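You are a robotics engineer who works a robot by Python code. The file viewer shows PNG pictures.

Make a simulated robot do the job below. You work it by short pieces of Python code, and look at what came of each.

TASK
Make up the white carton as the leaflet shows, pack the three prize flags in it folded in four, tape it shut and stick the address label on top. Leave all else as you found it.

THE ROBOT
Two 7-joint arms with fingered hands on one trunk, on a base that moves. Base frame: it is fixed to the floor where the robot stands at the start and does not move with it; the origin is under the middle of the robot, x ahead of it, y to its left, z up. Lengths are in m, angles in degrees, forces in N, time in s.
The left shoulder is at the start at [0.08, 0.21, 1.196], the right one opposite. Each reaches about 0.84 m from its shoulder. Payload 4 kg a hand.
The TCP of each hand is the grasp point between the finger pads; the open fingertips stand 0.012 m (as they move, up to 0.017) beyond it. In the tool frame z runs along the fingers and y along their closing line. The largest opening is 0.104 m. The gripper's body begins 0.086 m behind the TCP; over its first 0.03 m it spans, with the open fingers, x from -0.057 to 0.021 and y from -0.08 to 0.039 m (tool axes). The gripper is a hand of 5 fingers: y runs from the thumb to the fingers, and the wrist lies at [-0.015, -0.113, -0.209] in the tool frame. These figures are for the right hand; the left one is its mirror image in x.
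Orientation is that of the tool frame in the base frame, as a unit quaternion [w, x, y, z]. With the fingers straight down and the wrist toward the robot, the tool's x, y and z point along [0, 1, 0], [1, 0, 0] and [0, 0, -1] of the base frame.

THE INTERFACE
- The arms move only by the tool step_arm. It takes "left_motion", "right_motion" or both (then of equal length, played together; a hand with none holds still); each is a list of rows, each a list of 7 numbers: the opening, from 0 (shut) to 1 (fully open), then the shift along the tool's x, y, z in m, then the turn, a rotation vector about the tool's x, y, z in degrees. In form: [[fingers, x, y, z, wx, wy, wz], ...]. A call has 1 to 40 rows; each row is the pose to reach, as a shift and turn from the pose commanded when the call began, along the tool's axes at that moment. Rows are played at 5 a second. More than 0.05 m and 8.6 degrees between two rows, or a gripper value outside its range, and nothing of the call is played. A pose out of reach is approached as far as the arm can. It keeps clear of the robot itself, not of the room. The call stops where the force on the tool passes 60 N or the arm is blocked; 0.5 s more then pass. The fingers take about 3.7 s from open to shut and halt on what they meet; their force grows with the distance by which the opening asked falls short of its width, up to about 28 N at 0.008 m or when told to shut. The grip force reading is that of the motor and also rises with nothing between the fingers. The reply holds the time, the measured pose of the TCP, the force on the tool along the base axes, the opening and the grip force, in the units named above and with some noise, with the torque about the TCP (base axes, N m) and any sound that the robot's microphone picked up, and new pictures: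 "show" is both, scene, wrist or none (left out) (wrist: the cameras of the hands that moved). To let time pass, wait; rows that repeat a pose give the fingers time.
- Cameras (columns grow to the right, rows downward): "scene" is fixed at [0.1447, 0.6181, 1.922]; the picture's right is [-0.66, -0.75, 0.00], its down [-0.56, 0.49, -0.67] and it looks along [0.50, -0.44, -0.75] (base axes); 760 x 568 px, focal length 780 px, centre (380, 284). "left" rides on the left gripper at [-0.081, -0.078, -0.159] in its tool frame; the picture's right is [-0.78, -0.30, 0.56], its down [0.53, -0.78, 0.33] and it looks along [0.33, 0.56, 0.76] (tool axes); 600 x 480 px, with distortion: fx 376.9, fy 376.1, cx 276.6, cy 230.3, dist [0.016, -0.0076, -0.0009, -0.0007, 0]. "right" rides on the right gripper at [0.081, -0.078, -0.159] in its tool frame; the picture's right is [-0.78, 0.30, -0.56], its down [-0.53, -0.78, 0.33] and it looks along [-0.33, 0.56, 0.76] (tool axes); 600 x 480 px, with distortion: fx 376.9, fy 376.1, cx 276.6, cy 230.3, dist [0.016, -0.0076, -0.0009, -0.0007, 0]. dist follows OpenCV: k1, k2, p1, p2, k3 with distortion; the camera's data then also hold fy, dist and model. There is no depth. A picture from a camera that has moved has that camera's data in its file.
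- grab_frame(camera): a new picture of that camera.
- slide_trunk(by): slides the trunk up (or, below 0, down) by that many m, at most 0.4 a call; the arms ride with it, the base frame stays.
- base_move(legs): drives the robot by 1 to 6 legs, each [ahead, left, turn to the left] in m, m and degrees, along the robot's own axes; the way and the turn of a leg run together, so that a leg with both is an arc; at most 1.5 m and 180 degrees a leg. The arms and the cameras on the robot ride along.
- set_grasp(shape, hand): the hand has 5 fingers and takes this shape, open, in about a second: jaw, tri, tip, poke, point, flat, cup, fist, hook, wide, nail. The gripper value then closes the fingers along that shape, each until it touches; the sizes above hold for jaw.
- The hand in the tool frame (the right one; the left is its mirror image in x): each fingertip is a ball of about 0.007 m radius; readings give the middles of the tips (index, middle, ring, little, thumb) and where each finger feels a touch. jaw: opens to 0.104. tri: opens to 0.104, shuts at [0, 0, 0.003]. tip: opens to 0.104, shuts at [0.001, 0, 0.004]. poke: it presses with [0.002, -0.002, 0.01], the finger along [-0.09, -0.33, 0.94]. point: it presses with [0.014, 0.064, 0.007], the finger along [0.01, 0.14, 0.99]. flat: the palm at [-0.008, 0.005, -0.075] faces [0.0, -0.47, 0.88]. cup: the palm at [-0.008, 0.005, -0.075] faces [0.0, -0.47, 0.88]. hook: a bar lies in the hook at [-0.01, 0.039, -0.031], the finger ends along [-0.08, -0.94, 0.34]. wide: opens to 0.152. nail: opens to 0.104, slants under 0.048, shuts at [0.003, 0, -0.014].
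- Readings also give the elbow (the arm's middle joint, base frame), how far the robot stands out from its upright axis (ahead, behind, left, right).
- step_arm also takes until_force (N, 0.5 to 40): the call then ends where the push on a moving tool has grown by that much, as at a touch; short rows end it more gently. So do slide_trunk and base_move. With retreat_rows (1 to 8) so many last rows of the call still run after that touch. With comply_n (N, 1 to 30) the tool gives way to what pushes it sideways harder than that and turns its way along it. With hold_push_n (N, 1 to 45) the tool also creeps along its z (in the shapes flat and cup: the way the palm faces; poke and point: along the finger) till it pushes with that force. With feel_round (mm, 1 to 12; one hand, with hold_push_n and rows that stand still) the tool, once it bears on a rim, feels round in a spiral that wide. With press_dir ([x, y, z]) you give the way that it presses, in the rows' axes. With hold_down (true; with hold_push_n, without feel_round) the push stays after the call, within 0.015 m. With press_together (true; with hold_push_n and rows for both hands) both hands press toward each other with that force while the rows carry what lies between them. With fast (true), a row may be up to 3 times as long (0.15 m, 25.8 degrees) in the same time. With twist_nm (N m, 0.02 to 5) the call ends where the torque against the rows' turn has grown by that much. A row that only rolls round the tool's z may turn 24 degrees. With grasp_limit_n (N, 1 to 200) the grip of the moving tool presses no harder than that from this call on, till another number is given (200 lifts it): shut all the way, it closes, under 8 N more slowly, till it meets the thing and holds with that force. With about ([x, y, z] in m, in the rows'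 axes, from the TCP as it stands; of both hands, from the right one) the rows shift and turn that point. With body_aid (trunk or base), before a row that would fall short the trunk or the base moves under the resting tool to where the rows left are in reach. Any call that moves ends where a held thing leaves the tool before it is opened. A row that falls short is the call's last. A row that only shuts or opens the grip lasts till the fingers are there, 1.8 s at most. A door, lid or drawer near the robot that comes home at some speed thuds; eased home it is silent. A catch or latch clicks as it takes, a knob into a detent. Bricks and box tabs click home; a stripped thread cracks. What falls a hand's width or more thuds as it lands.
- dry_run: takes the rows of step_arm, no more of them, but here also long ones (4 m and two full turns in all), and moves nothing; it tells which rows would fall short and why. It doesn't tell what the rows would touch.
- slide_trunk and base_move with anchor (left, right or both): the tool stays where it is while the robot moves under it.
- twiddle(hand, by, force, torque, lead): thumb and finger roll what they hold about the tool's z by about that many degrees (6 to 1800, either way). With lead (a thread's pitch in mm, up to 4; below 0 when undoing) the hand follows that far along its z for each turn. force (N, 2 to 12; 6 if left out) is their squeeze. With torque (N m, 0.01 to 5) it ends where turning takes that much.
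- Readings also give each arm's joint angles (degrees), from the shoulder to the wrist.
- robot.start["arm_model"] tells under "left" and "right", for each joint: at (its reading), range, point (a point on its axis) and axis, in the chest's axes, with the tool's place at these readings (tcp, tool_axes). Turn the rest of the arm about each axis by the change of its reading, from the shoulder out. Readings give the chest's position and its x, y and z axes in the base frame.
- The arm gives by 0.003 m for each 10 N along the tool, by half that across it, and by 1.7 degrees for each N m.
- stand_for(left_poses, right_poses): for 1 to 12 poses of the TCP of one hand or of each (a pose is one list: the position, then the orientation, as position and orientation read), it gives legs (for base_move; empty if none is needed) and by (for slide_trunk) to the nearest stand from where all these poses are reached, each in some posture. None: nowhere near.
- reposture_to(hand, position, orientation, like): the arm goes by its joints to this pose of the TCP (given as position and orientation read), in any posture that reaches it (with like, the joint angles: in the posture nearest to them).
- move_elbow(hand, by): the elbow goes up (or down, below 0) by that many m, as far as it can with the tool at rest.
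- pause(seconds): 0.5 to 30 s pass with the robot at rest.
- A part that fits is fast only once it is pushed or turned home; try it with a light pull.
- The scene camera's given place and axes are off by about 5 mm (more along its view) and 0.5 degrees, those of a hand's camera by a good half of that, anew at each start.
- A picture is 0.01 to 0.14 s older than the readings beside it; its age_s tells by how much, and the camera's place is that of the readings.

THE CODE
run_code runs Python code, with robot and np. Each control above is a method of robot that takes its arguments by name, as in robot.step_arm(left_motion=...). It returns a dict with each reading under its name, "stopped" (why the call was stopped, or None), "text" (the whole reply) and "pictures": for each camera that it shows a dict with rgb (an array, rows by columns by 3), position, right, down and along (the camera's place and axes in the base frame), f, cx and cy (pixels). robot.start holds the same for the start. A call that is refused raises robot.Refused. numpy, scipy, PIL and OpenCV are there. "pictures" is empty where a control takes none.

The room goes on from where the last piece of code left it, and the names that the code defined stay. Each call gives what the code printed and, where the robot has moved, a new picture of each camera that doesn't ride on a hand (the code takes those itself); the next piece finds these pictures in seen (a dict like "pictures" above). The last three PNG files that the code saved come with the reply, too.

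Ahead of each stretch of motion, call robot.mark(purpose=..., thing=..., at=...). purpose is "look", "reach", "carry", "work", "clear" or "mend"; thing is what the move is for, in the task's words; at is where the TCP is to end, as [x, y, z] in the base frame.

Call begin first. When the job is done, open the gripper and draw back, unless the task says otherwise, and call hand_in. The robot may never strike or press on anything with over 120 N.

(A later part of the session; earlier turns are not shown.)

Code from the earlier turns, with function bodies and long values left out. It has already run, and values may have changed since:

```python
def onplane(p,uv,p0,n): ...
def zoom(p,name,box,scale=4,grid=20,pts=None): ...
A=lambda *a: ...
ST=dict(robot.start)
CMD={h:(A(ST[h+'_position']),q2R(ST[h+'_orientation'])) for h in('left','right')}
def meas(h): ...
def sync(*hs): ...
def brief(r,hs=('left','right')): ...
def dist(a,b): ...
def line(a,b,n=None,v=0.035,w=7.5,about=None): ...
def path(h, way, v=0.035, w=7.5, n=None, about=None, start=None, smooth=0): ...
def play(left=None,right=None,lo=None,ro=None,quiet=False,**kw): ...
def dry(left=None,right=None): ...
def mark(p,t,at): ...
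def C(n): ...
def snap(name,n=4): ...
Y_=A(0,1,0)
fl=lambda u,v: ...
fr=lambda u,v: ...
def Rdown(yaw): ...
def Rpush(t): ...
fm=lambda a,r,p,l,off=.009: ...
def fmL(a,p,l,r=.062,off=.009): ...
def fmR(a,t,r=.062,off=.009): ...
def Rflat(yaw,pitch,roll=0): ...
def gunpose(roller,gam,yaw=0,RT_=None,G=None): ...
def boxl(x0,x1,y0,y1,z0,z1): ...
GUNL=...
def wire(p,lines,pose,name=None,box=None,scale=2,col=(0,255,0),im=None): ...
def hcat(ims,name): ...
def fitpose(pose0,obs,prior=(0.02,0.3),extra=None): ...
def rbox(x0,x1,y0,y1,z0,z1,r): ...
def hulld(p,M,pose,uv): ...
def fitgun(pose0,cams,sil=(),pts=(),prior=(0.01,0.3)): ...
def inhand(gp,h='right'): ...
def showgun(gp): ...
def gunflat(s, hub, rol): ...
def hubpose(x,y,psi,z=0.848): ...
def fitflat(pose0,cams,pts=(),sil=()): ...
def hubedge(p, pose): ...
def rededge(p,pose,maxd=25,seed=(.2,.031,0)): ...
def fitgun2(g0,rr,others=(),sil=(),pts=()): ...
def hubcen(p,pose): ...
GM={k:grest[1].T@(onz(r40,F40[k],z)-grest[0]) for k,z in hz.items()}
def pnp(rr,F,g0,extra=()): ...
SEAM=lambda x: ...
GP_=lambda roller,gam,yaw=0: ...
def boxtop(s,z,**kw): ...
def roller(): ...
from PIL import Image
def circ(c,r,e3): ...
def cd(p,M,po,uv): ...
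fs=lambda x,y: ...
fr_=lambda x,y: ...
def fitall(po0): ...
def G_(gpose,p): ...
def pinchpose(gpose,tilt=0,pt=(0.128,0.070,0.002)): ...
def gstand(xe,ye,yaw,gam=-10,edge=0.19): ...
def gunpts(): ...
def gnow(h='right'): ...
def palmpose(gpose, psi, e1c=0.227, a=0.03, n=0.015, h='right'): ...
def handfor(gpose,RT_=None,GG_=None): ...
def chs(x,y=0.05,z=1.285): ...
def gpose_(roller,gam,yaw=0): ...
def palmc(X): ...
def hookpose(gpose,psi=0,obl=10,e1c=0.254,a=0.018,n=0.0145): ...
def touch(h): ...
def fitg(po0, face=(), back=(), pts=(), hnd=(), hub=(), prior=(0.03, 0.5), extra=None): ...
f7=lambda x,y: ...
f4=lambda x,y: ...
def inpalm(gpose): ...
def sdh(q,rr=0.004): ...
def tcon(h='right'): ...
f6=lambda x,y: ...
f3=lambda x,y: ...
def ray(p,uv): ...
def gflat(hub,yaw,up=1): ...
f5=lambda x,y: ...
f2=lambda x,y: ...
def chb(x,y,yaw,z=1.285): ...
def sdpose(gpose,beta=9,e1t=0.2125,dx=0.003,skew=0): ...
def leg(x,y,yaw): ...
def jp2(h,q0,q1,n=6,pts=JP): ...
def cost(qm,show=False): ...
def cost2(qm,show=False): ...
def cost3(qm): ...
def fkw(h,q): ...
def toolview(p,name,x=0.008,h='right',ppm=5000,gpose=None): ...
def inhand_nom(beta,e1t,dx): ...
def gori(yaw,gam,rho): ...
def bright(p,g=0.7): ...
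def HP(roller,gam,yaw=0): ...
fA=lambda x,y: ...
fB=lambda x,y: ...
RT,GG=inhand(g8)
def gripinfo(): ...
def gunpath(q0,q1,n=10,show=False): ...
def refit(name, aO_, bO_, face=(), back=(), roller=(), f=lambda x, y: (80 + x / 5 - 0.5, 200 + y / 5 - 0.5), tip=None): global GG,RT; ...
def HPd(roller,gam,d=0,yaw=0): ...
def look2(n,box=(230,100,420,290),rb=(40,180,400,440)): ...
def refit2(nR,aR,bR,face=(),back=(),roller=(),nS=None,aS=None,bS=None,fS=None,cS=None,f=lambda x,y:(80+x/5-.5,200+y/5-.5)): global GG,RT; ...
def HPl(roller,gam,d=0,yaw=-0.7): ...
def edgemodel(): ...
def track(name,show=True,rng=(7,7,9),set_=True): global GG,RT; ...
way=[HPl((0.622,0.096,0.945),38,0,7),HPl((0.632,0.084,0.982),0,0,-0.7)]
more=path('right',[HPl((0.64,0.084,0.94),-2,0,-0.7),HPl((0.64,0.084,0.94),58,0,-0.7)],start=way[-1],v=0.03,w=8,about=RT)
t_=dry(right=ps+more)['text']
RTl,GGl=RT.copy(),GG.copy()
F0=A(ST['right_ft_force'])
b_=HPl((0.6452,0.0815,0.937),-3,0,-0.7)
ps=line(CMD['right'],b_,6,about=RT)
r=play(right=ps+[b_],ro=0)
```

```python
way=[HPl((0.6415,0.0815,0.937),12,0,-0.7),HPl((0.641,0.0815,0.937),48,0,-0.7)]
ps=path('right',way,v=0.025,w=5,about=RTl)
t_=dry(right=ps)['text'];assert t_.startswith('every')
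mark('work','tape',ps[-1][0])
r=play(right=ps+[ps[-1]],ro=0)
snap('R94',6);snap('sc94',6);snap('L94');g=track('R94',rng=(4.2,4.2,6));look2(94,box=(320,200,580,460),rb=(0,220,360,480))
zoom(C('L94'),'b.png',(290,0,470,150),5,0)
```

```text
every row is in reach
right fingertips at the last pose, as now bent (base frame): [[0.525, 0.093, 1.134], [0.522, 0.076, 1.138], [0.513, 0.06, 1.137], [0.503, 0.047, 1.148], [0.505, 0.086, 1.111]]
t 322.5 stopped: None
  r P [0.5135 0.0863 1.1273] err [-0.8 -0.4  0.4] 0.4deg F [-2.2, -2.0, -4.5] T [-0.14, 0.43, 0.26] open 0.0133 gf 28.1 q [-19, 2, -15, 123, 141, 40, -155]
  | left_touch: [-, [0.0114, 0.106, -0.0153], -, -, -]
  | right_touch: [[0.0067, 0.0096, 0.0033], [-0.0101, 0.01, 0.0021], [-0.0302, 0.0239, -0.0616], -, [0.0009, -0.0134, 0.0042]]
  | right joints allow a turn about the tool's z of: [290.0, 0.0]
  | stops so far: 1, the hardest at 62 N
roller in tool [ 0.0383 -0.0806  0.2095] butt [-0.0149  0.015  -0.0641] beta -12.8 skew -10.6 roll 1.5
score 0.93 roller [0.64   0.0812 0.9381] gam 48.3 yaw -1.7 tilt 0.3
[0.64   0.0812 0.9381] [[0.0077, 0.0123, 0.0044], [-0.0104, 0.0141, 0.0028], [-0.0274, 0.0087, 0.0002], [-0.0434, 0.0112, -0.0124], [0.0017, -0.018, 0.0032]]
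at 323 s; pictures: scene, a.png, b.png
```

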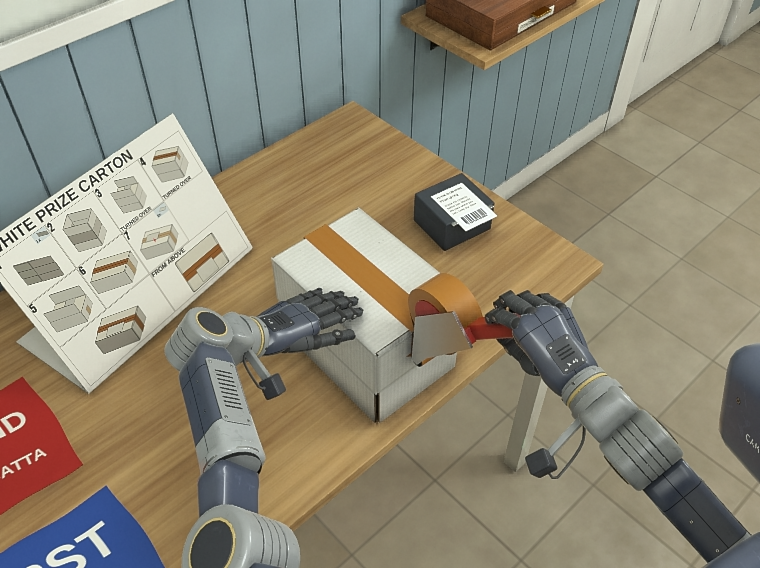

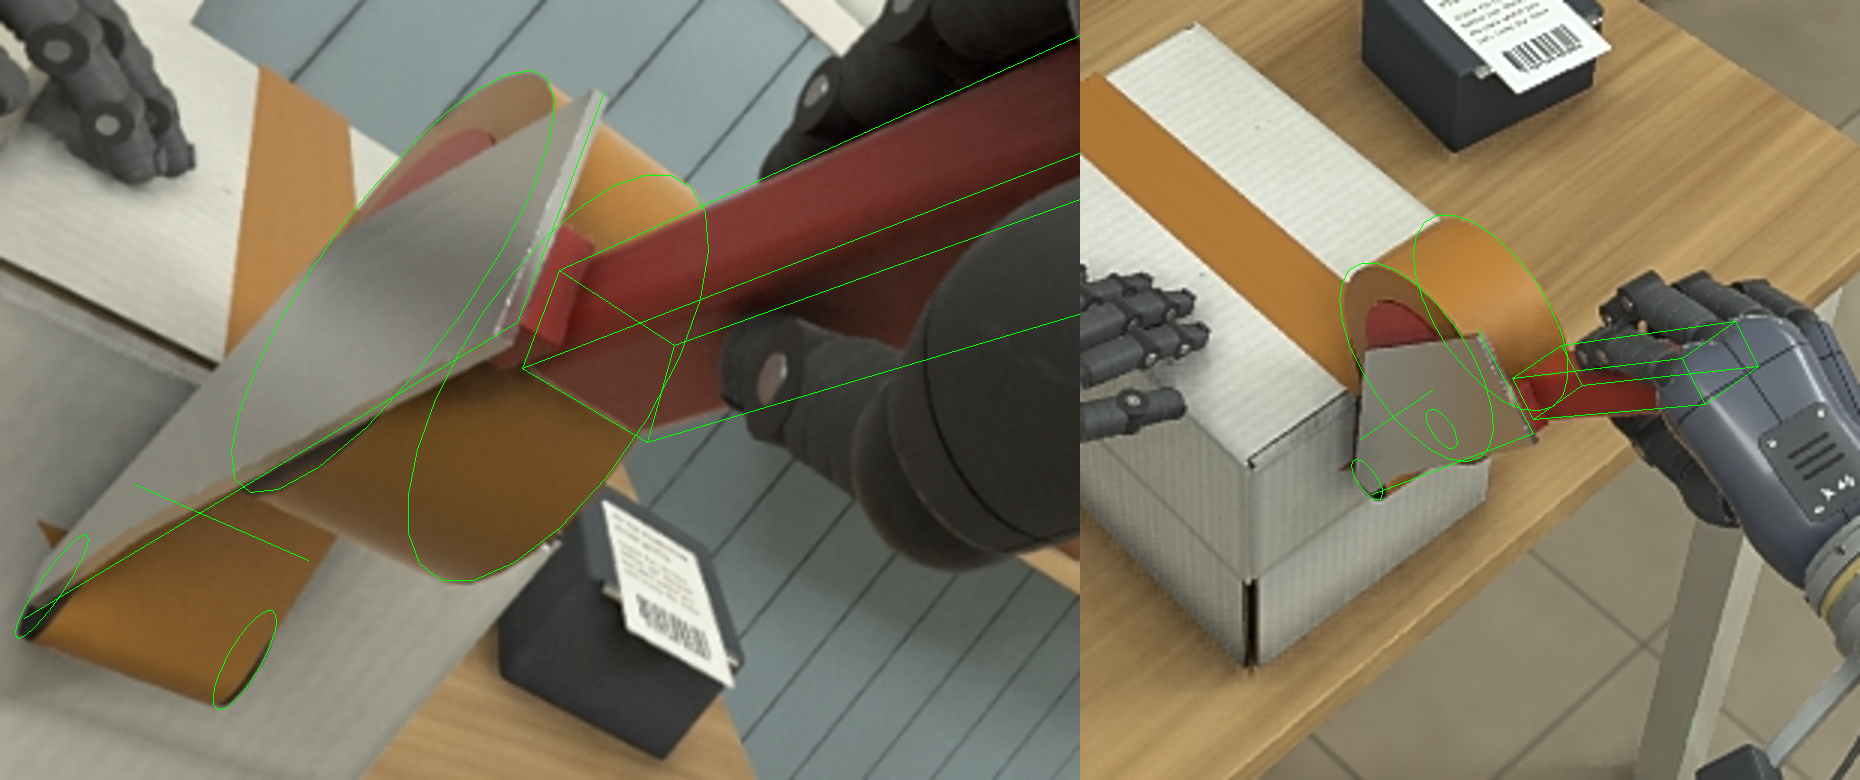

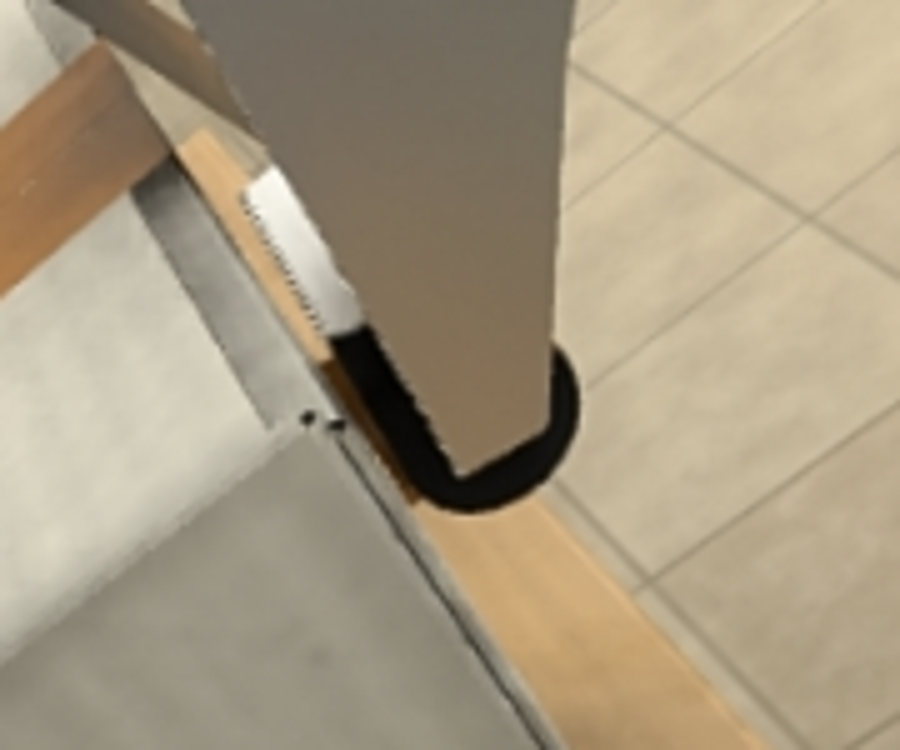

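```python
import inspect
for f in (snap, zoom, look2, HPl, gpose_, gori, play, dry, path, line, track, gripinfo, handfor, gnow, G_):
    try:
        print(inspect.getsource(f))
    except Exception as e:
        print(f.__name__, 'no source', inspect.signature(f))
print(brief() if callable(brief) else None)
```

```text
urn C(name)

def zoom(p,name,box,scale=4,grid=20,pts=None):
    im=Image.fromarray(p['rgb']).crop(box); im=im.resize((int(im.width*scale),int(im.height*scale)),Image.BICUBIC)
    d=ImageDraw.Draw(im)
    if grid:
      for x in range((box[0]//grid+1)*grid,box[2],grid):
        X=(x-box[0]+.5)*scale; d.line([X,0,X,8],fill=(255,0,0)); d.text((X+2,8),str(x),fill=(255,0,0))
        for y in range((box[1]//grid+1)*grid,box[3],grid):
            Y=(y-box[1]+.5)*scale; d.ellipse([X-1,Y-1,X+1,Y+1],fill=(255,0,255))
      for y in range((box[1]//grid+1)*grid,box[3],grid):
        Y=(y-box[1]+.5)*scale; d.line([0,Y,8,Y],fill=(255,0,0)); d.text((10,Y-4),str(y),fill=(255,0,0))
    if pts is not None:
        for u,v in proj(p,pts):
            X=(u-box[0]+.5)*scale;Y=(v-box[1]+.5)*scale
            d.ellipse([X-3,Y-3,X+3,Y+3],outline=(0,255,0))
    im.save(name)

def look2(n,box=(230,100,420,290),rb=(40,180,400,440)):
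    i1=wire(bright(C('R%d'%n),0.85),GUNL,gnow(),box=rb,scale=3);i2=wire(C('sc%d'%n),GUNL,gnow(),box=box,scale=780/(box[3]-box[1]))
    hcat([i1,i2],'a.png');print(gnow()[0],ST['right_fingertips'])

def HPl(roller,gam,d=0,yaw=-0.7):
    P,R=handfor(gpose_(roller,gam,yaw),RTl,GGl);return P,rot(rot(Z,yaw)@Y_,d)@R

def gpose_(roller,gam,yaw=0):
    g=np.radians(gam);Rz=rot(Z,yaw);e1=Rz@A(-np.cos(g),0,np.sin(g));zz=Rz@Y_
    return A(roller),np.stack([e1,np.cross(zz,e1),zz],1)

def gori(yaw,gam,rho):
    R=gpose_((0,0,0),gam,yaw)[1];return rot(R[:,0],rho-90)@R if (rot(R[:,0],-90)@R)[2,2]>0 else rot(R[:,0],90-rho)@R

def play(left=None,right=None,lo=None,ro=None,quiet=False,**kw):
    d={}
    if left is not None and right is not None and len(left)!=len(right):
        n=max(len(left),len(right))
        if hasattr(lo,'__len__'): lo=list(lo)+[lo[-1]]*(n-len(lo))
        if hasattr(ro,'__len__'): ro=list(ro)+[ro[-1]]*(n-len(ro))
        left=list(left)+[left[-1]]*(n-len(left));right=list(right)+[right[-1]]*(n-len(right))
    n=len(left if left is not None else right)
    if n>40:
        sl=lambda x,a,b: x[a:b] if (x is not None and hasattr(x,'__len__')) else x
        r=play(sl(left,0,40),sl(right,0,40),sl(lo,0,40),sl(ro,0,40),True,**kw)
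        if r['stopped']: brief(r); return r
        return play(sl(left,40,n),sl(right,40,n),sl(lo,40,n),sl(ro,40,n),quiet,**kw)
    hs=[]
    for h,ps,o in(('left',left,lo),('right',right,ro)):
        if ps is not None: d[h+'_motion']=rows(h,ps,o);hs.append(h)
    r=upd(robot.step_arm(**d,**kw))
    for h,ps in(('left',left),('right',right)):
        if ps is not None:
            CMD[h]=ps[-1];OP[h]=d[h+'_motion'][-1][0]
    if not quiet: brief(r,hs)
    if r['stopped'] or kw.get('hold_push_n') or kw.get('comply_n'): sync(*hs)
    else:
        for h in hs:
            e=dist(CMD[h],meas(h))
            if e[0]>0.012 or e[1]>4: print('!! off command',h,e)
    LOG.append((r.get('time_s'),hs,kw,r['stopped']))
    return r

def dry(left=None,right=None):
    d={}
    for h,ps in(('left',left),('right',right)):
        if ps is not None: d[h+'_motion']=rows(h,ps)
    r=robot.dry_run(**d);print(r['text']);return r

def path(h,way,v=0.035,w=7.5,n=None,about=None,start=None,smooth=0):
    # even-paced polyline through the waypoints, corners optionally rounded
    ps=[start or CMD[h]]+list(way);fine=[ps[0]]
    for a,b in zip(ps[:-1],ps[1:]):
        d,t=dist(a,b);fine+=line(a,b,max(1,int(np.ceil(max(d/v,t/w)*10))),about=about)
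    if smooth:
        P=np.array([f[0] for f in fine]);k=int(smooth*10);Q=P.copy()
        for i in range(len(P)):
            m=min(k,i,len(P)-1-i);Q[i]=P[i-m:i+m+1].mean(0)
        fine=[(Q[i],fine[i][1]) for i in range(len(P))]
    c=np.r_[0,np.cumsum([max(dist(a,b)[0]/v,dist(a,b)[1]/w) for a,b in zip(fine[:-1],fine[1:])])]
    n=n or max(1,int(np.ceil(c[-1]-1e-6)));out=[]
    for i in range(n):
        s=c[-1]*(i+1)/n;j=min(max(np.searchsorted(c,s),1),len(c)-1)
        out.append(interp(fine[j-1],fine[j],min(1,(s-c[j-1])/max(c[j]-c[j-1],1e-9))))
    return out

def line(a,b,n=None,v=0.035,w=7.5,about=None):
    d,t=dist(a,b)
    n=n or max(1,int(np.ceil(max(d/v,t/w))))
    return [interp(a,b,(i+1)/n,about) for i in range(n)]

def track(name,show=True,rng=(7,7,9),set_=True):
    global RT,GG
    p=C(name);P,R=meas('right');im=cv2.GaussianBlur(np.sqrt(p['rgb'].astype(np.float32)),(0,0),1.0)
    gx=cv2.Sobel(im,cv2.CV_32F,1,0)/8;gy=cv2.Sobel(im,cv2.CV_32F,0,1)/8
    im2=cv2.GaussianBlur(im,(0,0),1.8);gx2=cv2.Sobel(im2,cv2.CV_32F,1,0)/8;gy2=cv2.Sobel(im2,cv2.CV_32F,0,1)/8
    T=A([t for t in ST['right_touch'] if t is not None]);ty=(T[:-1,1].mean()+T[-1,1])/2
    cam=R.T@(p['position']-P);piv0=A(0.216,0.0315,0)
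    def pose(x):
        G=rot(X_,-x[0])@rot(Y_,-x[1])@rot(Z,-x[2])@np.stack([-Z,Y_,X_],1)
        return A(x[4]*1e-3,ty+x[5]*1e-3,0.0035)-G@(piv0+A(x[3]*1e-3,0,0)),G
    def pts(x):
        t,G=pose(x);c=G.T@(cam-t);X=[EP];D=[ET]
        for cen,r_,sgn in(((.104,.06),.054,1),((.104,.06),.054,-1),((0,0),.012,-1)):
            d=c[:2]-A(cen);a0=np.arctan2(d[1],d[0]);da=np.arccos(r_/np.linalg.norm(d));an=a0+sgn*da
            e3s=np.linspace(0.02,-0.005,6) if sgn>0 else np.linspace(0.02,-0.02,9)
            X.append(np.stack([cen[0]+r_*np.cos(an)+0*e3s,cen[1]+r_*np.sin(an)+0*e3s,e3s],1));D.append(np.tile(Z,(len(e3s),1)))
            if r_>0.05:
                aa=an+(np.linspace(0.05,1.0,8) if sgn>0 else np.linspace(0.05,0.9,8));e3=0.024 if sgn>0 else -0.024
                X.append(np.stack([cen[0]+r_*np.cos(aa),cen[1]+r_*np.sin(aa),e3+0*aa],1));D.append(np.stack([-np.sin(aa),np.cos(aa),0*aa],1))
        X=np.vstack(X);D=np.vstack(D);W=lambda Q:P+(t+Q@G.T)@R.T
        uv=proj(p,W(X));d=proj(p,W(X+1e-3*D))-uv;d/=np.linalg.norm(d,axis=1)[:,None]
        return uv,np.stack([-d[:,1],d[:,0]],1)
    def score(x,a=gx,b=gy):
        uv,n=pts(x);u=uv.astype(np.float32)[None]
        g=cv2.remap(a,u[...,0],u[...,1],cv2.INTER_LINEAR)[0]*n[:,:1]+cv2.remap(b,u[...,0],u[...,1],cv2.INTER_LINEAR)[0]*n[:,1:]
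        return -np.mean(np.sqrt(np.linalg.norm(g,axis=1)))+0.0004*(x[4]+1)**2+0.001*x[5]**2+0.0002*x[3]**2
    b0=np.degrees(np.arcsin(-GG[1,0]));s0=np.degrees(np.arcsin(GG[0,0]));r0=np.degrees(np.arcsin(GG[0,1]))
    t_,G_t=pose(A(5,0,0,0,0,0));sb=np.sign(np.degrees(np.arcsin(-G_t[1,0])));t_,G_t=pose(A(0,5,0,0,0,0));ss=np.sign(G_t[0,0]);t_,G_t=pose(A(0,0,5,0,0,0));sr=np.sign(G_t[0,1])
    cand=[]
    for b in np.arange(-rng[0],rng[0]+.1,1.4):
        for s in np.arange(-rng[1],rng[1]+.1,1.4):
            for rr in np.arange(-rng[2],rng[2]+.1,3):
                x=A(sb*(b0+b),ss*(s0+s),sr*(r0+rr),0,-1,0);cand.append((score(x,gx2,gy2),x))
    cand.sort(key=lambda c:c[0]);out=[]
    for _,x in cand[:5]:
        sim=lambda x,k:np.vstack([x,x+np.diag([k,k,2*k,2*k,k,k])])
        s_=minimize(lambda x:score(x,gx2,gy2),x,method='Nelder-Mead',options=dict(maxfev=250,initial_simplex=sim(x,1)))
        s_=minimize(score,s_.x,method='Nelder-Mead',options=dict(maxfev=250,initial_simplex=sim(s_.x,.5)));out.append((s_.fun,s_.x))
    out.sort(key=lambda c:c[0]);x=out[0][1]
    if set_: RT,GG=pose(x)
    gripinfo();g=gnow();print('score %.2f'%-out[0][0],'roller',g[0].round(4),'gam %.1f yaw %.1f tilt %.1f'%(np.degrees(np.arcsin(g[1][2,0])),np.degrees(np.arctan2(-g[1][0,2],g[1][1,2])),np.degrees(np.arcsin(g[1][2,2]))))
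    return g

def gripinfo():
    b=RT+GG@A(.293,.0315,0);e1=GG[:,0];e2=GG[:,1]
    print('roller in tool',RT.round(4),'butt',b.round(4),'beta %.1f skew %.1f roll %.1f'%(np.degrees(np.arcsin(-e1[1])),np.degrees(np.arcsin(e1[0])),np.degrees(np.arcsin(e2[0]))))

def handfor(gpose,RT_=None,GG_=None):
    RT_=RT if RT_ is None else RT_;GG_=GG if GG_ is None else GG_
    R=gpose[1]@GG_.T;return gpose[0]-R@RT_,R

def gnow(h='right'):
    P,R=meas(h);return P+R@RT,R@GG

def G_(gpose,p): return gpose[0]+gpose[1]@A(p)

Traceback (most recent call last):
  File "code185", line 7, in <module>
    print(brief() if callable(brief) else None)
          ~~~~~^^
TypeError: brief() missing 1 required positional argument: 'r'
at 323 s; pictures: none, as the robot has not moved
```

```python
snap('sc95'); snap('R95'); snap('L95')
Image.fromarray(C('sc95')['rgb']).resize((1140,852)).save('a.png')
Image.fromarray(bright(C('R95'),0.85)['rgb']).resize((1200,960)).save('b.png')
Image.fromarray(C('L95')['rgb']).resize((1200,960)).save('c.png')
print(GM)
```

```text
{'a': array([0.1785, 0.0726, 0.026 ]), 'b': array([0.1778, 0.0177, 0.026 ]), 'blade1': array([ 0.0078,  0.028 , -0.024 ]), 'blade2': array([ 0.0158,  0.0183, -0.024 ]), 'knob': array([ 0.1039,  0.0599, -0.0279]), 'c': array([0.0744, 0.0748, 0.029 ])}
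at 323 s; pictures: a.png, b.png, c.png
```

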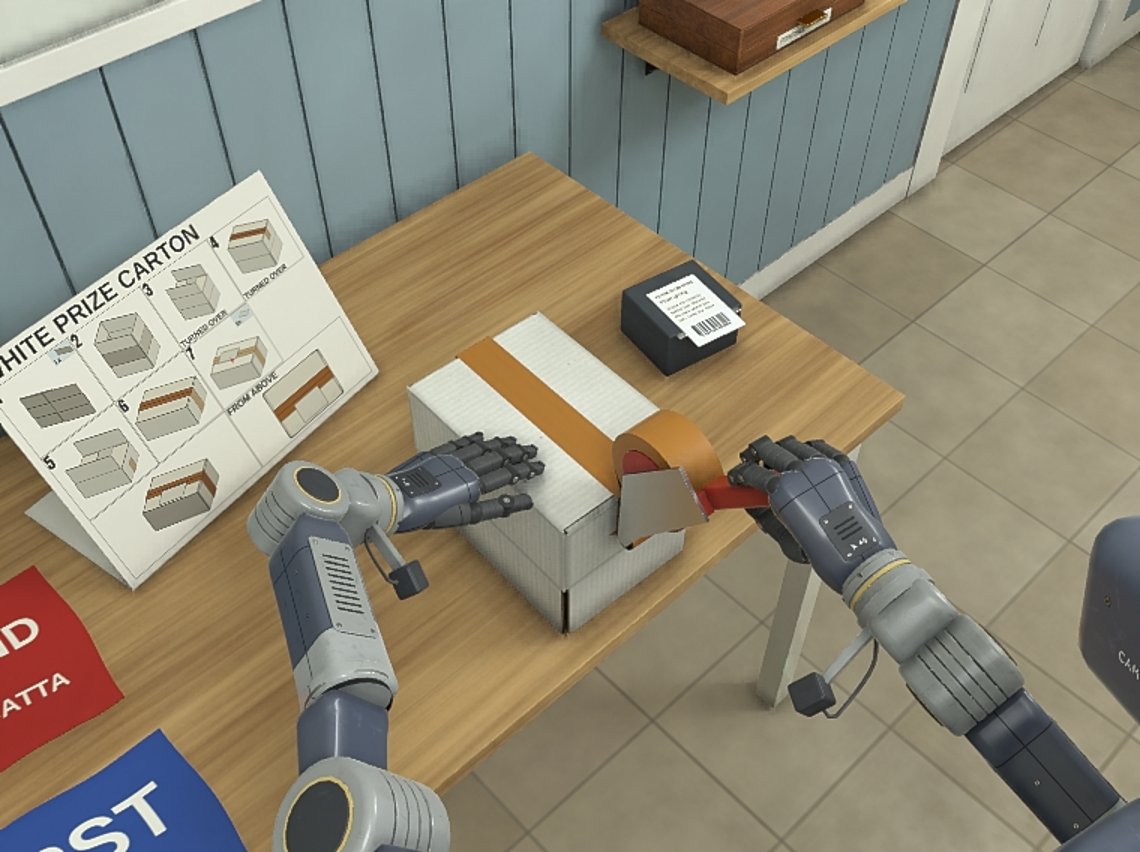

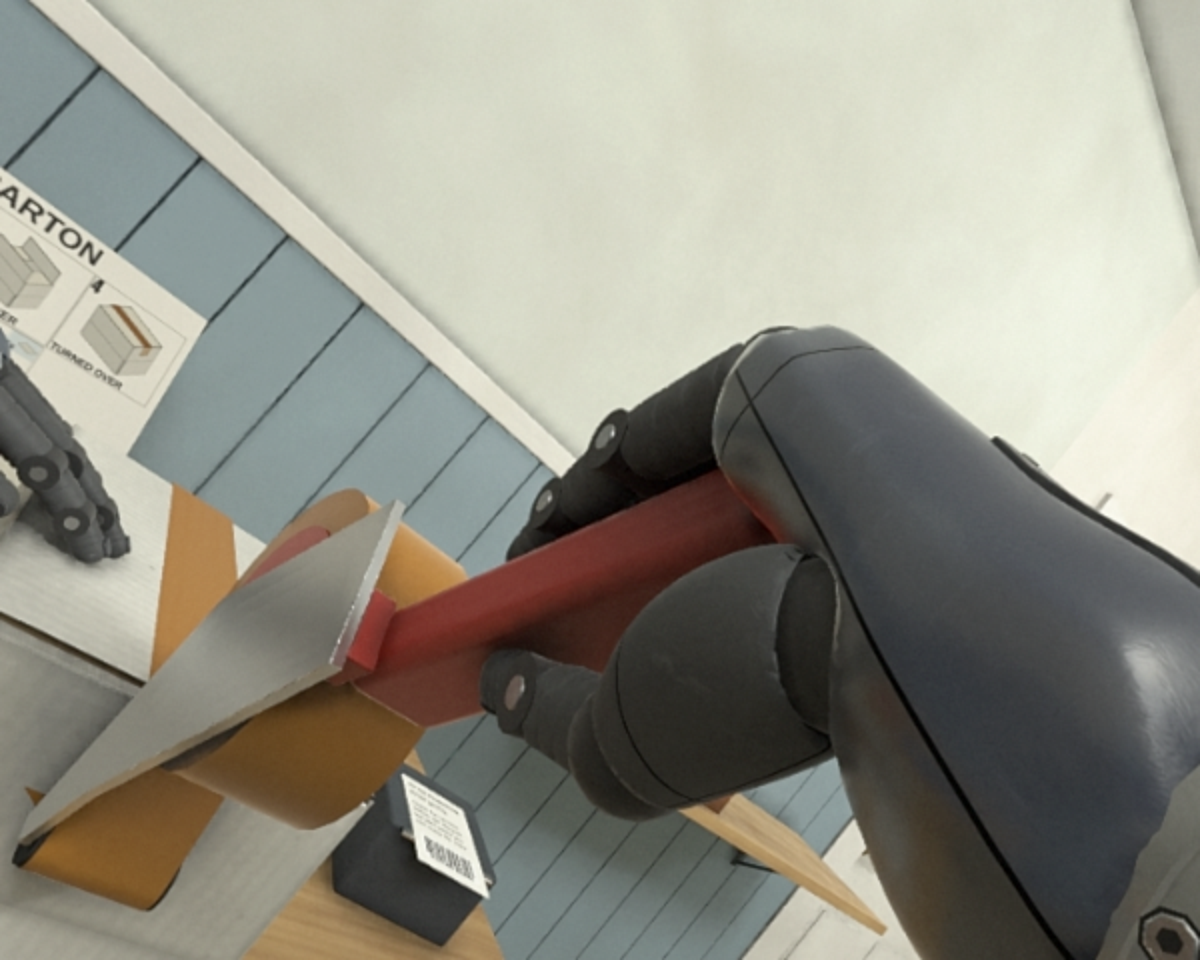

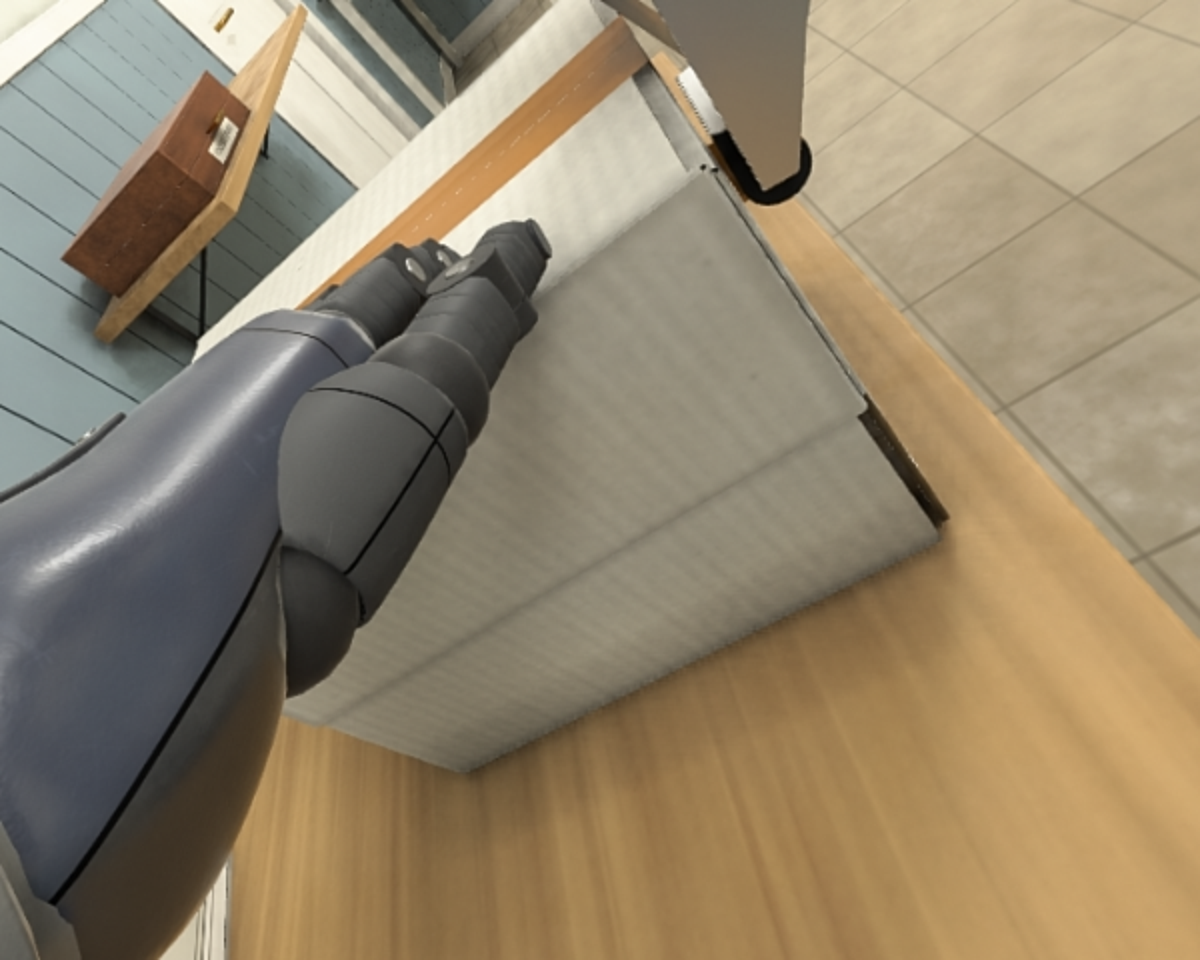

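```python
g=track('R95')
zoom(C('L95'),'a.png',(290,0,440,130),scale=7,grid=None)
print(G_(g,(0.008,0.028,0)),G_(g,(0.104,0.06,0)))
print(CMD['right'][0],meas('right')[0], dist(CMD['right'],meas('right')))
print(ST['right_force'] if 'right_force' in ST else list(ST.keys()))
```

```text
roller in tool [ 0.0383 -0.0806  0.2096] butt [-0.0149  0.0151 -0.064 ] beta -12.8 skew -10.6 roll 1.5
score 0.93 roller [0.6401 0.0811 0.938 ] gam 48.3 yaw -1.7 tilt 0.3
[0.6556 0.0805 0.9626] [0.6157 0.0812 1.0556]
[0.5143 0.0867 1.1269] [0.5135 0.0863 1.1273] (np.float64(0.0009608189028183545), np.float64(0.3622178781922522))
['stopped', 'text', 'time_s', 'left_position', 'left_orientation', 'left_ft_force', 'left_torque', 'left_opening', 'left_grasp_force', 'left_shape', 'left_fingertips', 'left_joint angles', 'left_elbow', 'right_position', 'right_orientation', 'right_ft_force', 'right_torque', 'right_opening', 'right_grasp_force', 'right_shape', 'right_fingertips', 'right_joint angles', 'right_elbow', 'trunk travel left (down, up)', 'robot x, y, heading', 'stands out', 'chest position', 'chest axes', 'pictures', 'arm_model', "left joints allow a turn about the tool's z of", "right joints allow a turn about the tool's z of", 'left_touch', 'stopped in row 8 (left hand)', 'right_touch', 'left_mean force', 'right_mean force', 'stops so far', 'stopped in row 14 (right hand)', 'stopped in row 2 (left hand)', 'left hand out of reach, approached as far as the arm can', 'stopped in row 3 (right hand)', 'stopped in row 9 (right hand)', 'heard', 'stopped in row 6 (right hand)', 'right hand out of reach, approached as far as the arm can']
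at 323 s; pictures: a.png
```

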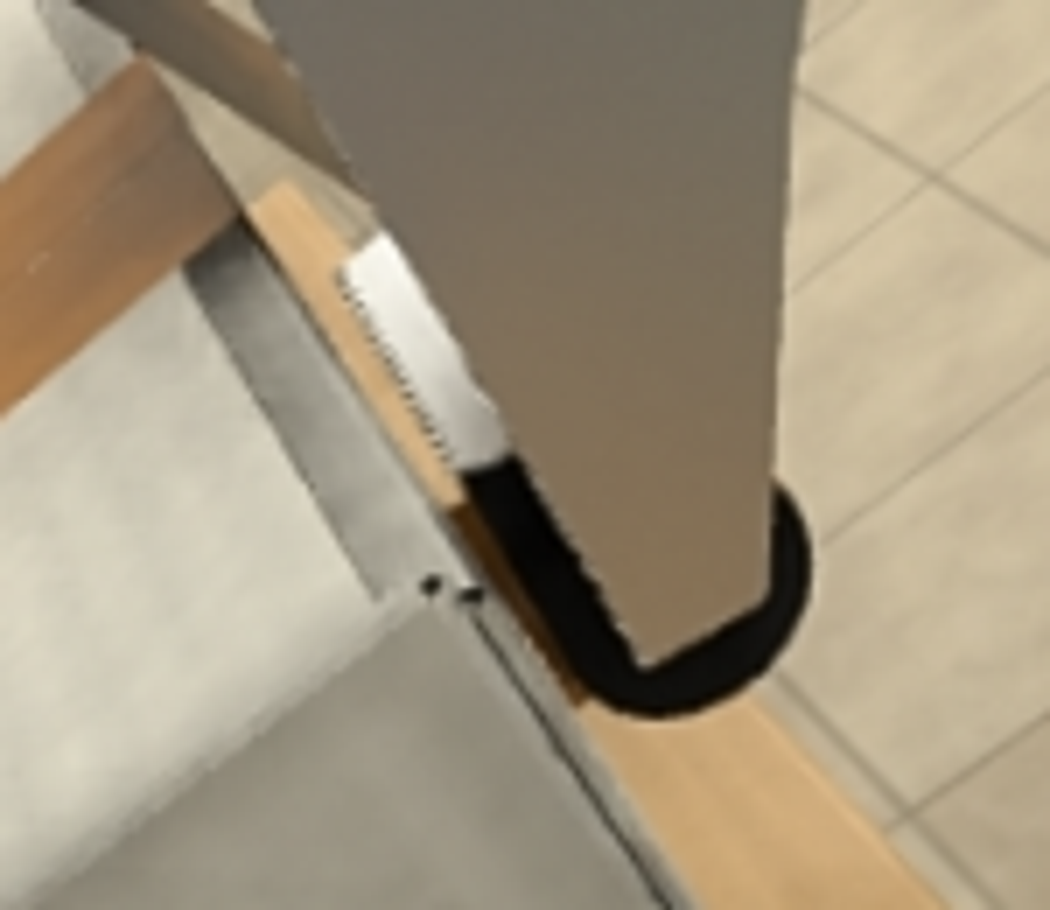

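```python
way=[HPl(A(0.6395,0.081,0.930),58)]
ps=path('right',way,v=0.015,w=2.5);print(len(ps))
r=dry(right=ps)
if 'short' not in r['text']:
    mark('work','tape (cut at the blade)',ps[-1][0])
    F0=A(ST['right_ft_force'])
    r=play(right=ps+[ps[-1]]*2);print(F0)
    snap('sc96'); snap('R96'); snap('L96')
    g=track('R96')
    zoom(C('L96'),'a.png',(290,0,440,130),scale=7,grid=None)
```

```text
4
every row is in reach
right fingertips at the last pose, as now bent (base frame): [[0.559, 0.092, 1.144], [0.557, 0.076, 1.149], [0.548, 0.06, 1.149], [0.54, 0.046, 1.162], [0.536, 0.087, 1.125]]
t 323.8 stopped: None
  r P [0.5449 0.0863 1.1425] err [-2.8  0.6  3.5] 0.6deg F [-6.4, -2.1, -2.3] T [-0.12, 0.17, 0.19] open 0.0139 gf 28.1 q [-18, 19, -14, 119, 155, 60, -167]
  | left_mean force: [1.41, -2.53, 13.07]
  | left_touch: [[-0.0125, 0.0933, -0.0196], [0.0111, 0.105, -0.0146], -, -, -]
  | right_mean force: [-6.91, -2.09, -2.5]
  | right_touch: [[0.0065, 0.0082, 0.0033], [-0.0094, 0.0093, 0.0018], [-0.0307, 0.0247, -0.0615], -, [0.0013, -0.0132, 0.0027]]
  | right joints allow a turn about the tool's z of: [290.0, 0.0]
  | stops so far: 1, the hardest at 62 N
[-2.2 -2.  -4.5]
roller in tool [ 0.0381 -0.0832  0.2084] butt [-0.0151  0.0153 -0.0642] beta -13.4 skew -10.6 roll 1.5
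score 0.92 roller [0.6346 0.0811 0.9334] gam 58.7 yaw -1.6 tilt -0.0
at 324 s; pictures: scene, a.png
```

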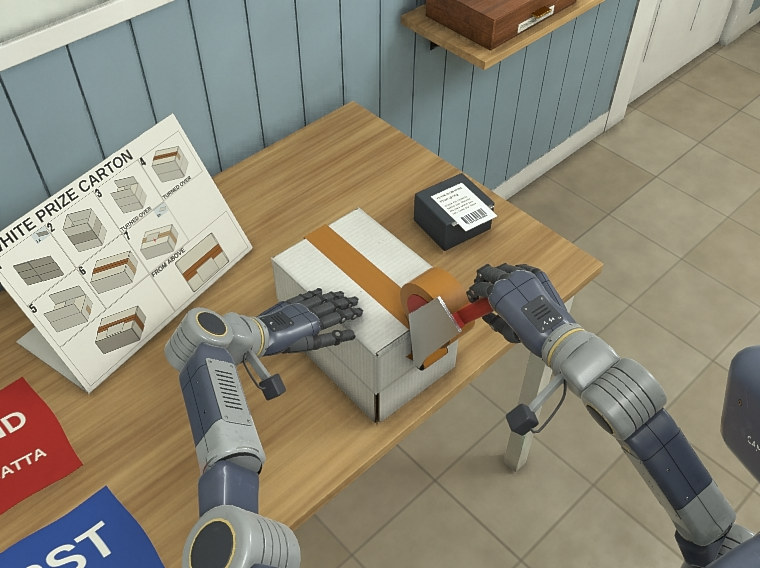

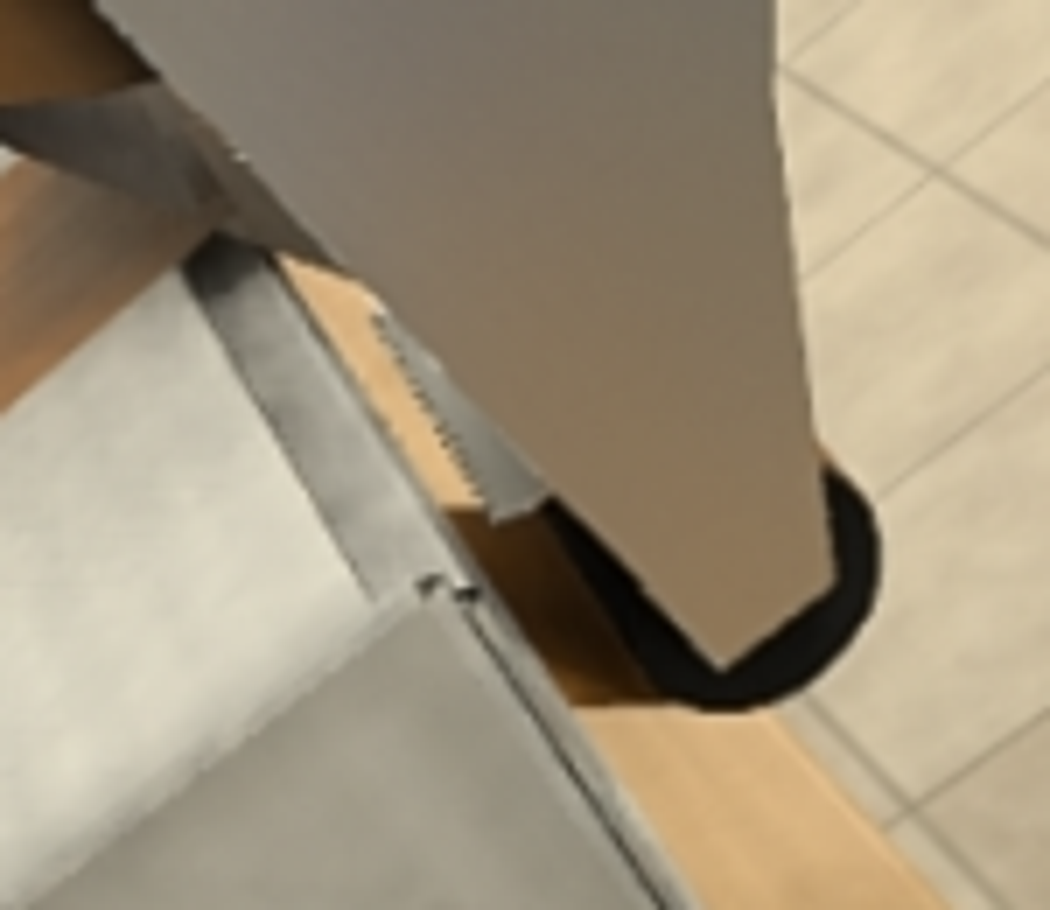

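```python
RTl,GGl=RT.copy(),GG.copy()
way=[HPl(A(0.6365,0.081,0.921),51),HPl(A(0.6375,0.081,0.903),43)]
ps=path('right',way,v=0.012,w=2.5);print(len(ps))
r=dry(right=ps)
if 'short' not in r['text']:
    mark('work','tape (cut at the blade)',ps[-1][0])
    r=play(right=ps+[ps[-1]]*2)
    snap('sc97'); snap('R97'); snap('L97')
    g=track('R97')
    zoom(C('L97'),'a.png',(290,0,440,150),scale=6,grid=None)
```

```text
7
every row is in reach
right fingertips at the last pose, as now bent (base frame): [[0.504, 0.092, 1.088], [0.502, 0.075, 1.092], [0.495, 0.059, 1.091], [0.482, 0.046, 1.1], [0.487, 0.086, 1.064]]
t 326.5 stopped: None
  r P [0.4937 0.0856 1.0812] err [-0.7  0.2  1.3] 0.2deg F [-1.5, -1.5, -4.9] T [-0.17, 0.28, 0.33] open 0.0139 gf 27.4 q [-14, -11, -17, 119, 111, 20, -125]
  | left_mean force: [0.95, -3.04, 13.27]
  | left_touch: [[-0.0122, 0.0935, -0.0189], [0.0101, 0.1048, -0.0148], -, -, -]
  | right_mean force: [-1.11, -2.65, -3.57]
  | right_touch: [[0.0058, 0.0087, 0.0028], [-0.0098, 0.0091, 0.0022], [-0.0297, 0.024, -0.0616], -, [0.0, -0.0138, 0.0031]]
  | right joints allow a turn about the tool's z of: [270.0, 0.0]
  | stops so far: 1, the hardest at 62 N
roller in tool [ 0.0386 -0.0809  0.2093] butt [-0.0146  0.0138 -0.0647] beta -12.6 skew -10.6 roll 1.0
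score 0.96 roller [0.6386 0.0809 0.9057] gam 42.2 yaw -1.2 tilt 0.2
at 326 s; pictures: scene, a.png
```

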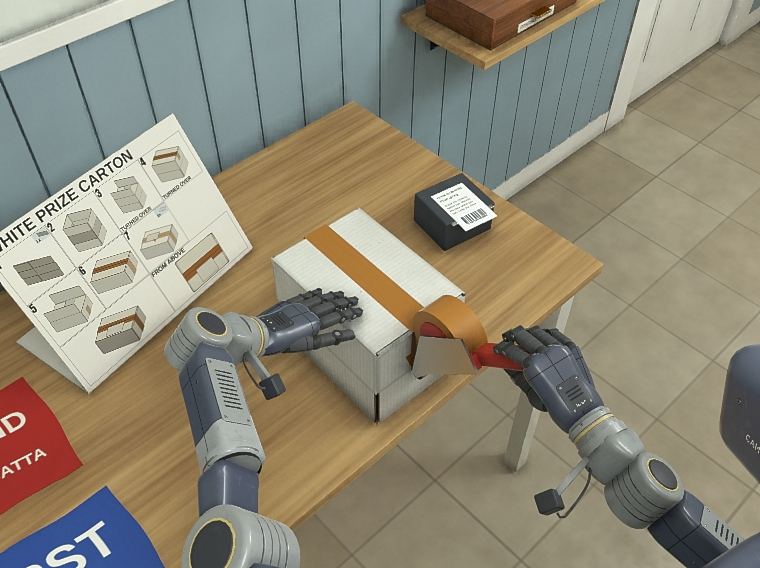

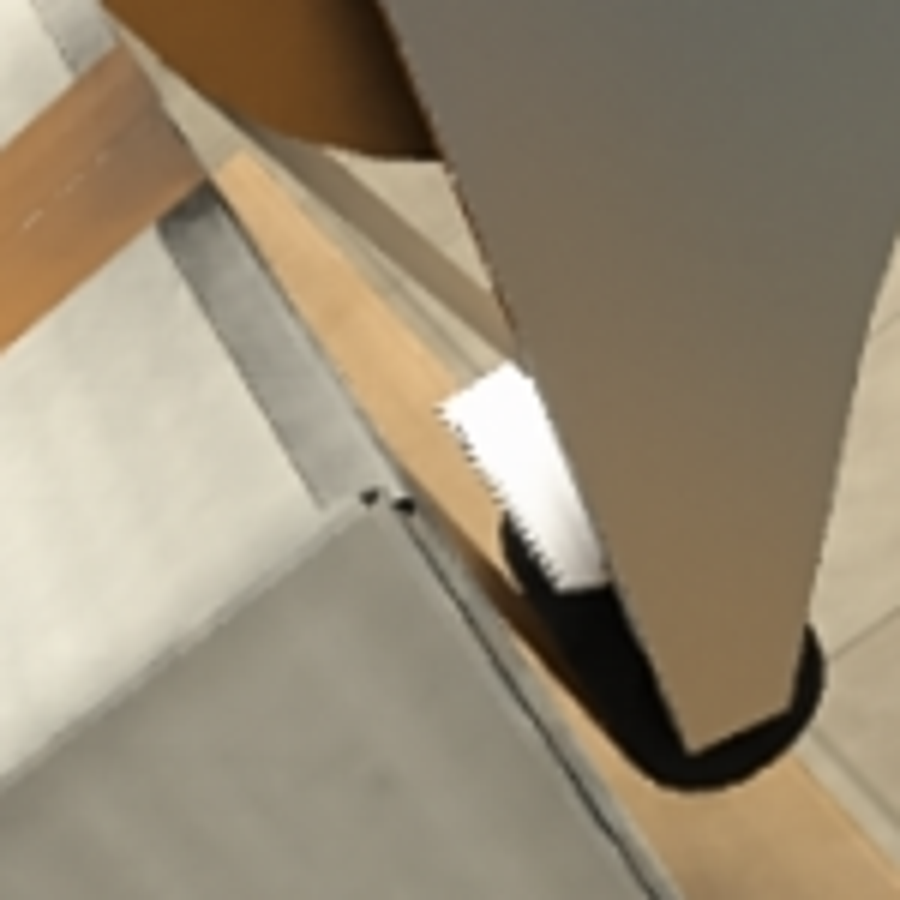

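```python
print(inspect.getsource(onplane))
print(C('L97')['position'])
def ony(p,uv,y):
    d=ray(p,uv) if True else None
    return d
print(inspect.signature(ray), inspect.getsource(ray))
```

```text
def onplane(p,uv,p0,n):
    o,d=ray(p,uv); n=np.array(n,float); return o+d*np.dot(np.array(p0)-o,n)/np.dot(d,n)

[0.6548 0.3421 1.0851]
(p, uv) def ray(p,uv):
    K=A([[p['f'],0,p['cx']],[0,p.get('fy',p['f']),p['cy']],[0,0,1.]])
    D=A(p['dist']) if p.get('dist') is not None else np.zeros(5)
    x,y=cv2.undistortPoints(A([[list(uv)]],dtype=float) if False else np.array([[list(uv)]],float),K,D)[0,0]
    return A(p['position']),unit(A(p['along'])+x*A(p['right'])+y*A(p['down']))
at 326 s; pictures: none, as the robot has not moved
```

```python
def bp(n,uv,y): return onplane(C(n),uv,(0,y,0),Y_)
for n,near,far,rol,gam in (('L95',(355.3,67.1),(337.9,38.9),(0.6401,0.938),48.3),('L96',(360,74.6),(343.1,45.0),(0.6346,0.9334),58.7),('L97',(382.5,98.3),(362.5,68.3),(0.6386,0.9057),42.2)):
    a=bp(n,near,0.081+0.024);b=bp(n,far,0.081-0.024)
    g=gpose_(A(rol[0],0.081,rol[1]),gam)
    print(n,a.round(4),b.round(4),'gun frame',(g[1].T@(a-g[0])).round(4),(g[1].T@(b-g[0])).round(4))
print('anchor',bp('L96',(371.4,101.1),0.105).round(4),bp('L96',(352.9,72.6),0.057).round(4))
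print('edge',bp('L97',(290+208/6,180/6),0.105).round(4),bp('L97',(290+130/6,40/6),0.057).round(4),'corner',bp('L97',(290+400/6,505/6),0.173).round(4))
ims=[]
for n,rol,gam in (('L95',(0.6401,0.938),48.3),('L96',(0.6346,0.9334),58.7),('L97',(0.6386,0.9057),42.2)):
    ims.append(wire(bright(C(n),0.8),GUNL,gpose_(A(rol[0],0.081,rol[1]),gam,-1.5),box=(290,0,440,150),scale=4))
hcat(ims,'a.png')
zoom(bright(C('R97'),0.7),'b.png',(0,300,200,480),scale=5,grid=None)
zoom(C('sc96'),'c.png',(380,255,500,385),scale=7,grid=None)
```

```text
L95 [0.6516 0.105  0.9634] [0.6505 0.057  0.9648] gun frame [0.0113 0.0255 0.024 ] [ 0.013   0.0256 -0.024 ]
L96 [0.6517 0.105  0.9567] [0.65   0.057  0.9582] gun frame [0.011  0.0268 0.024 ] [ 0.0132  0.026  -0.024 ]
L97 [0.6484 0.105  0.9319] [0.6477 0.057  0.9336] gun frame [0.0103 0.026  0.024 ] [ 0.012   0.0268 -0.024 ]
anchor [0.6548 0.105  0.9355] [0.6547 0.057  0.9358]
edge [0.6551 0.105  0.9941] [0.6539 0.057  0.9937] corner [0.6564 0.173  0.9906]
at 326 s; pictures: a.png, b.png, c.png
```

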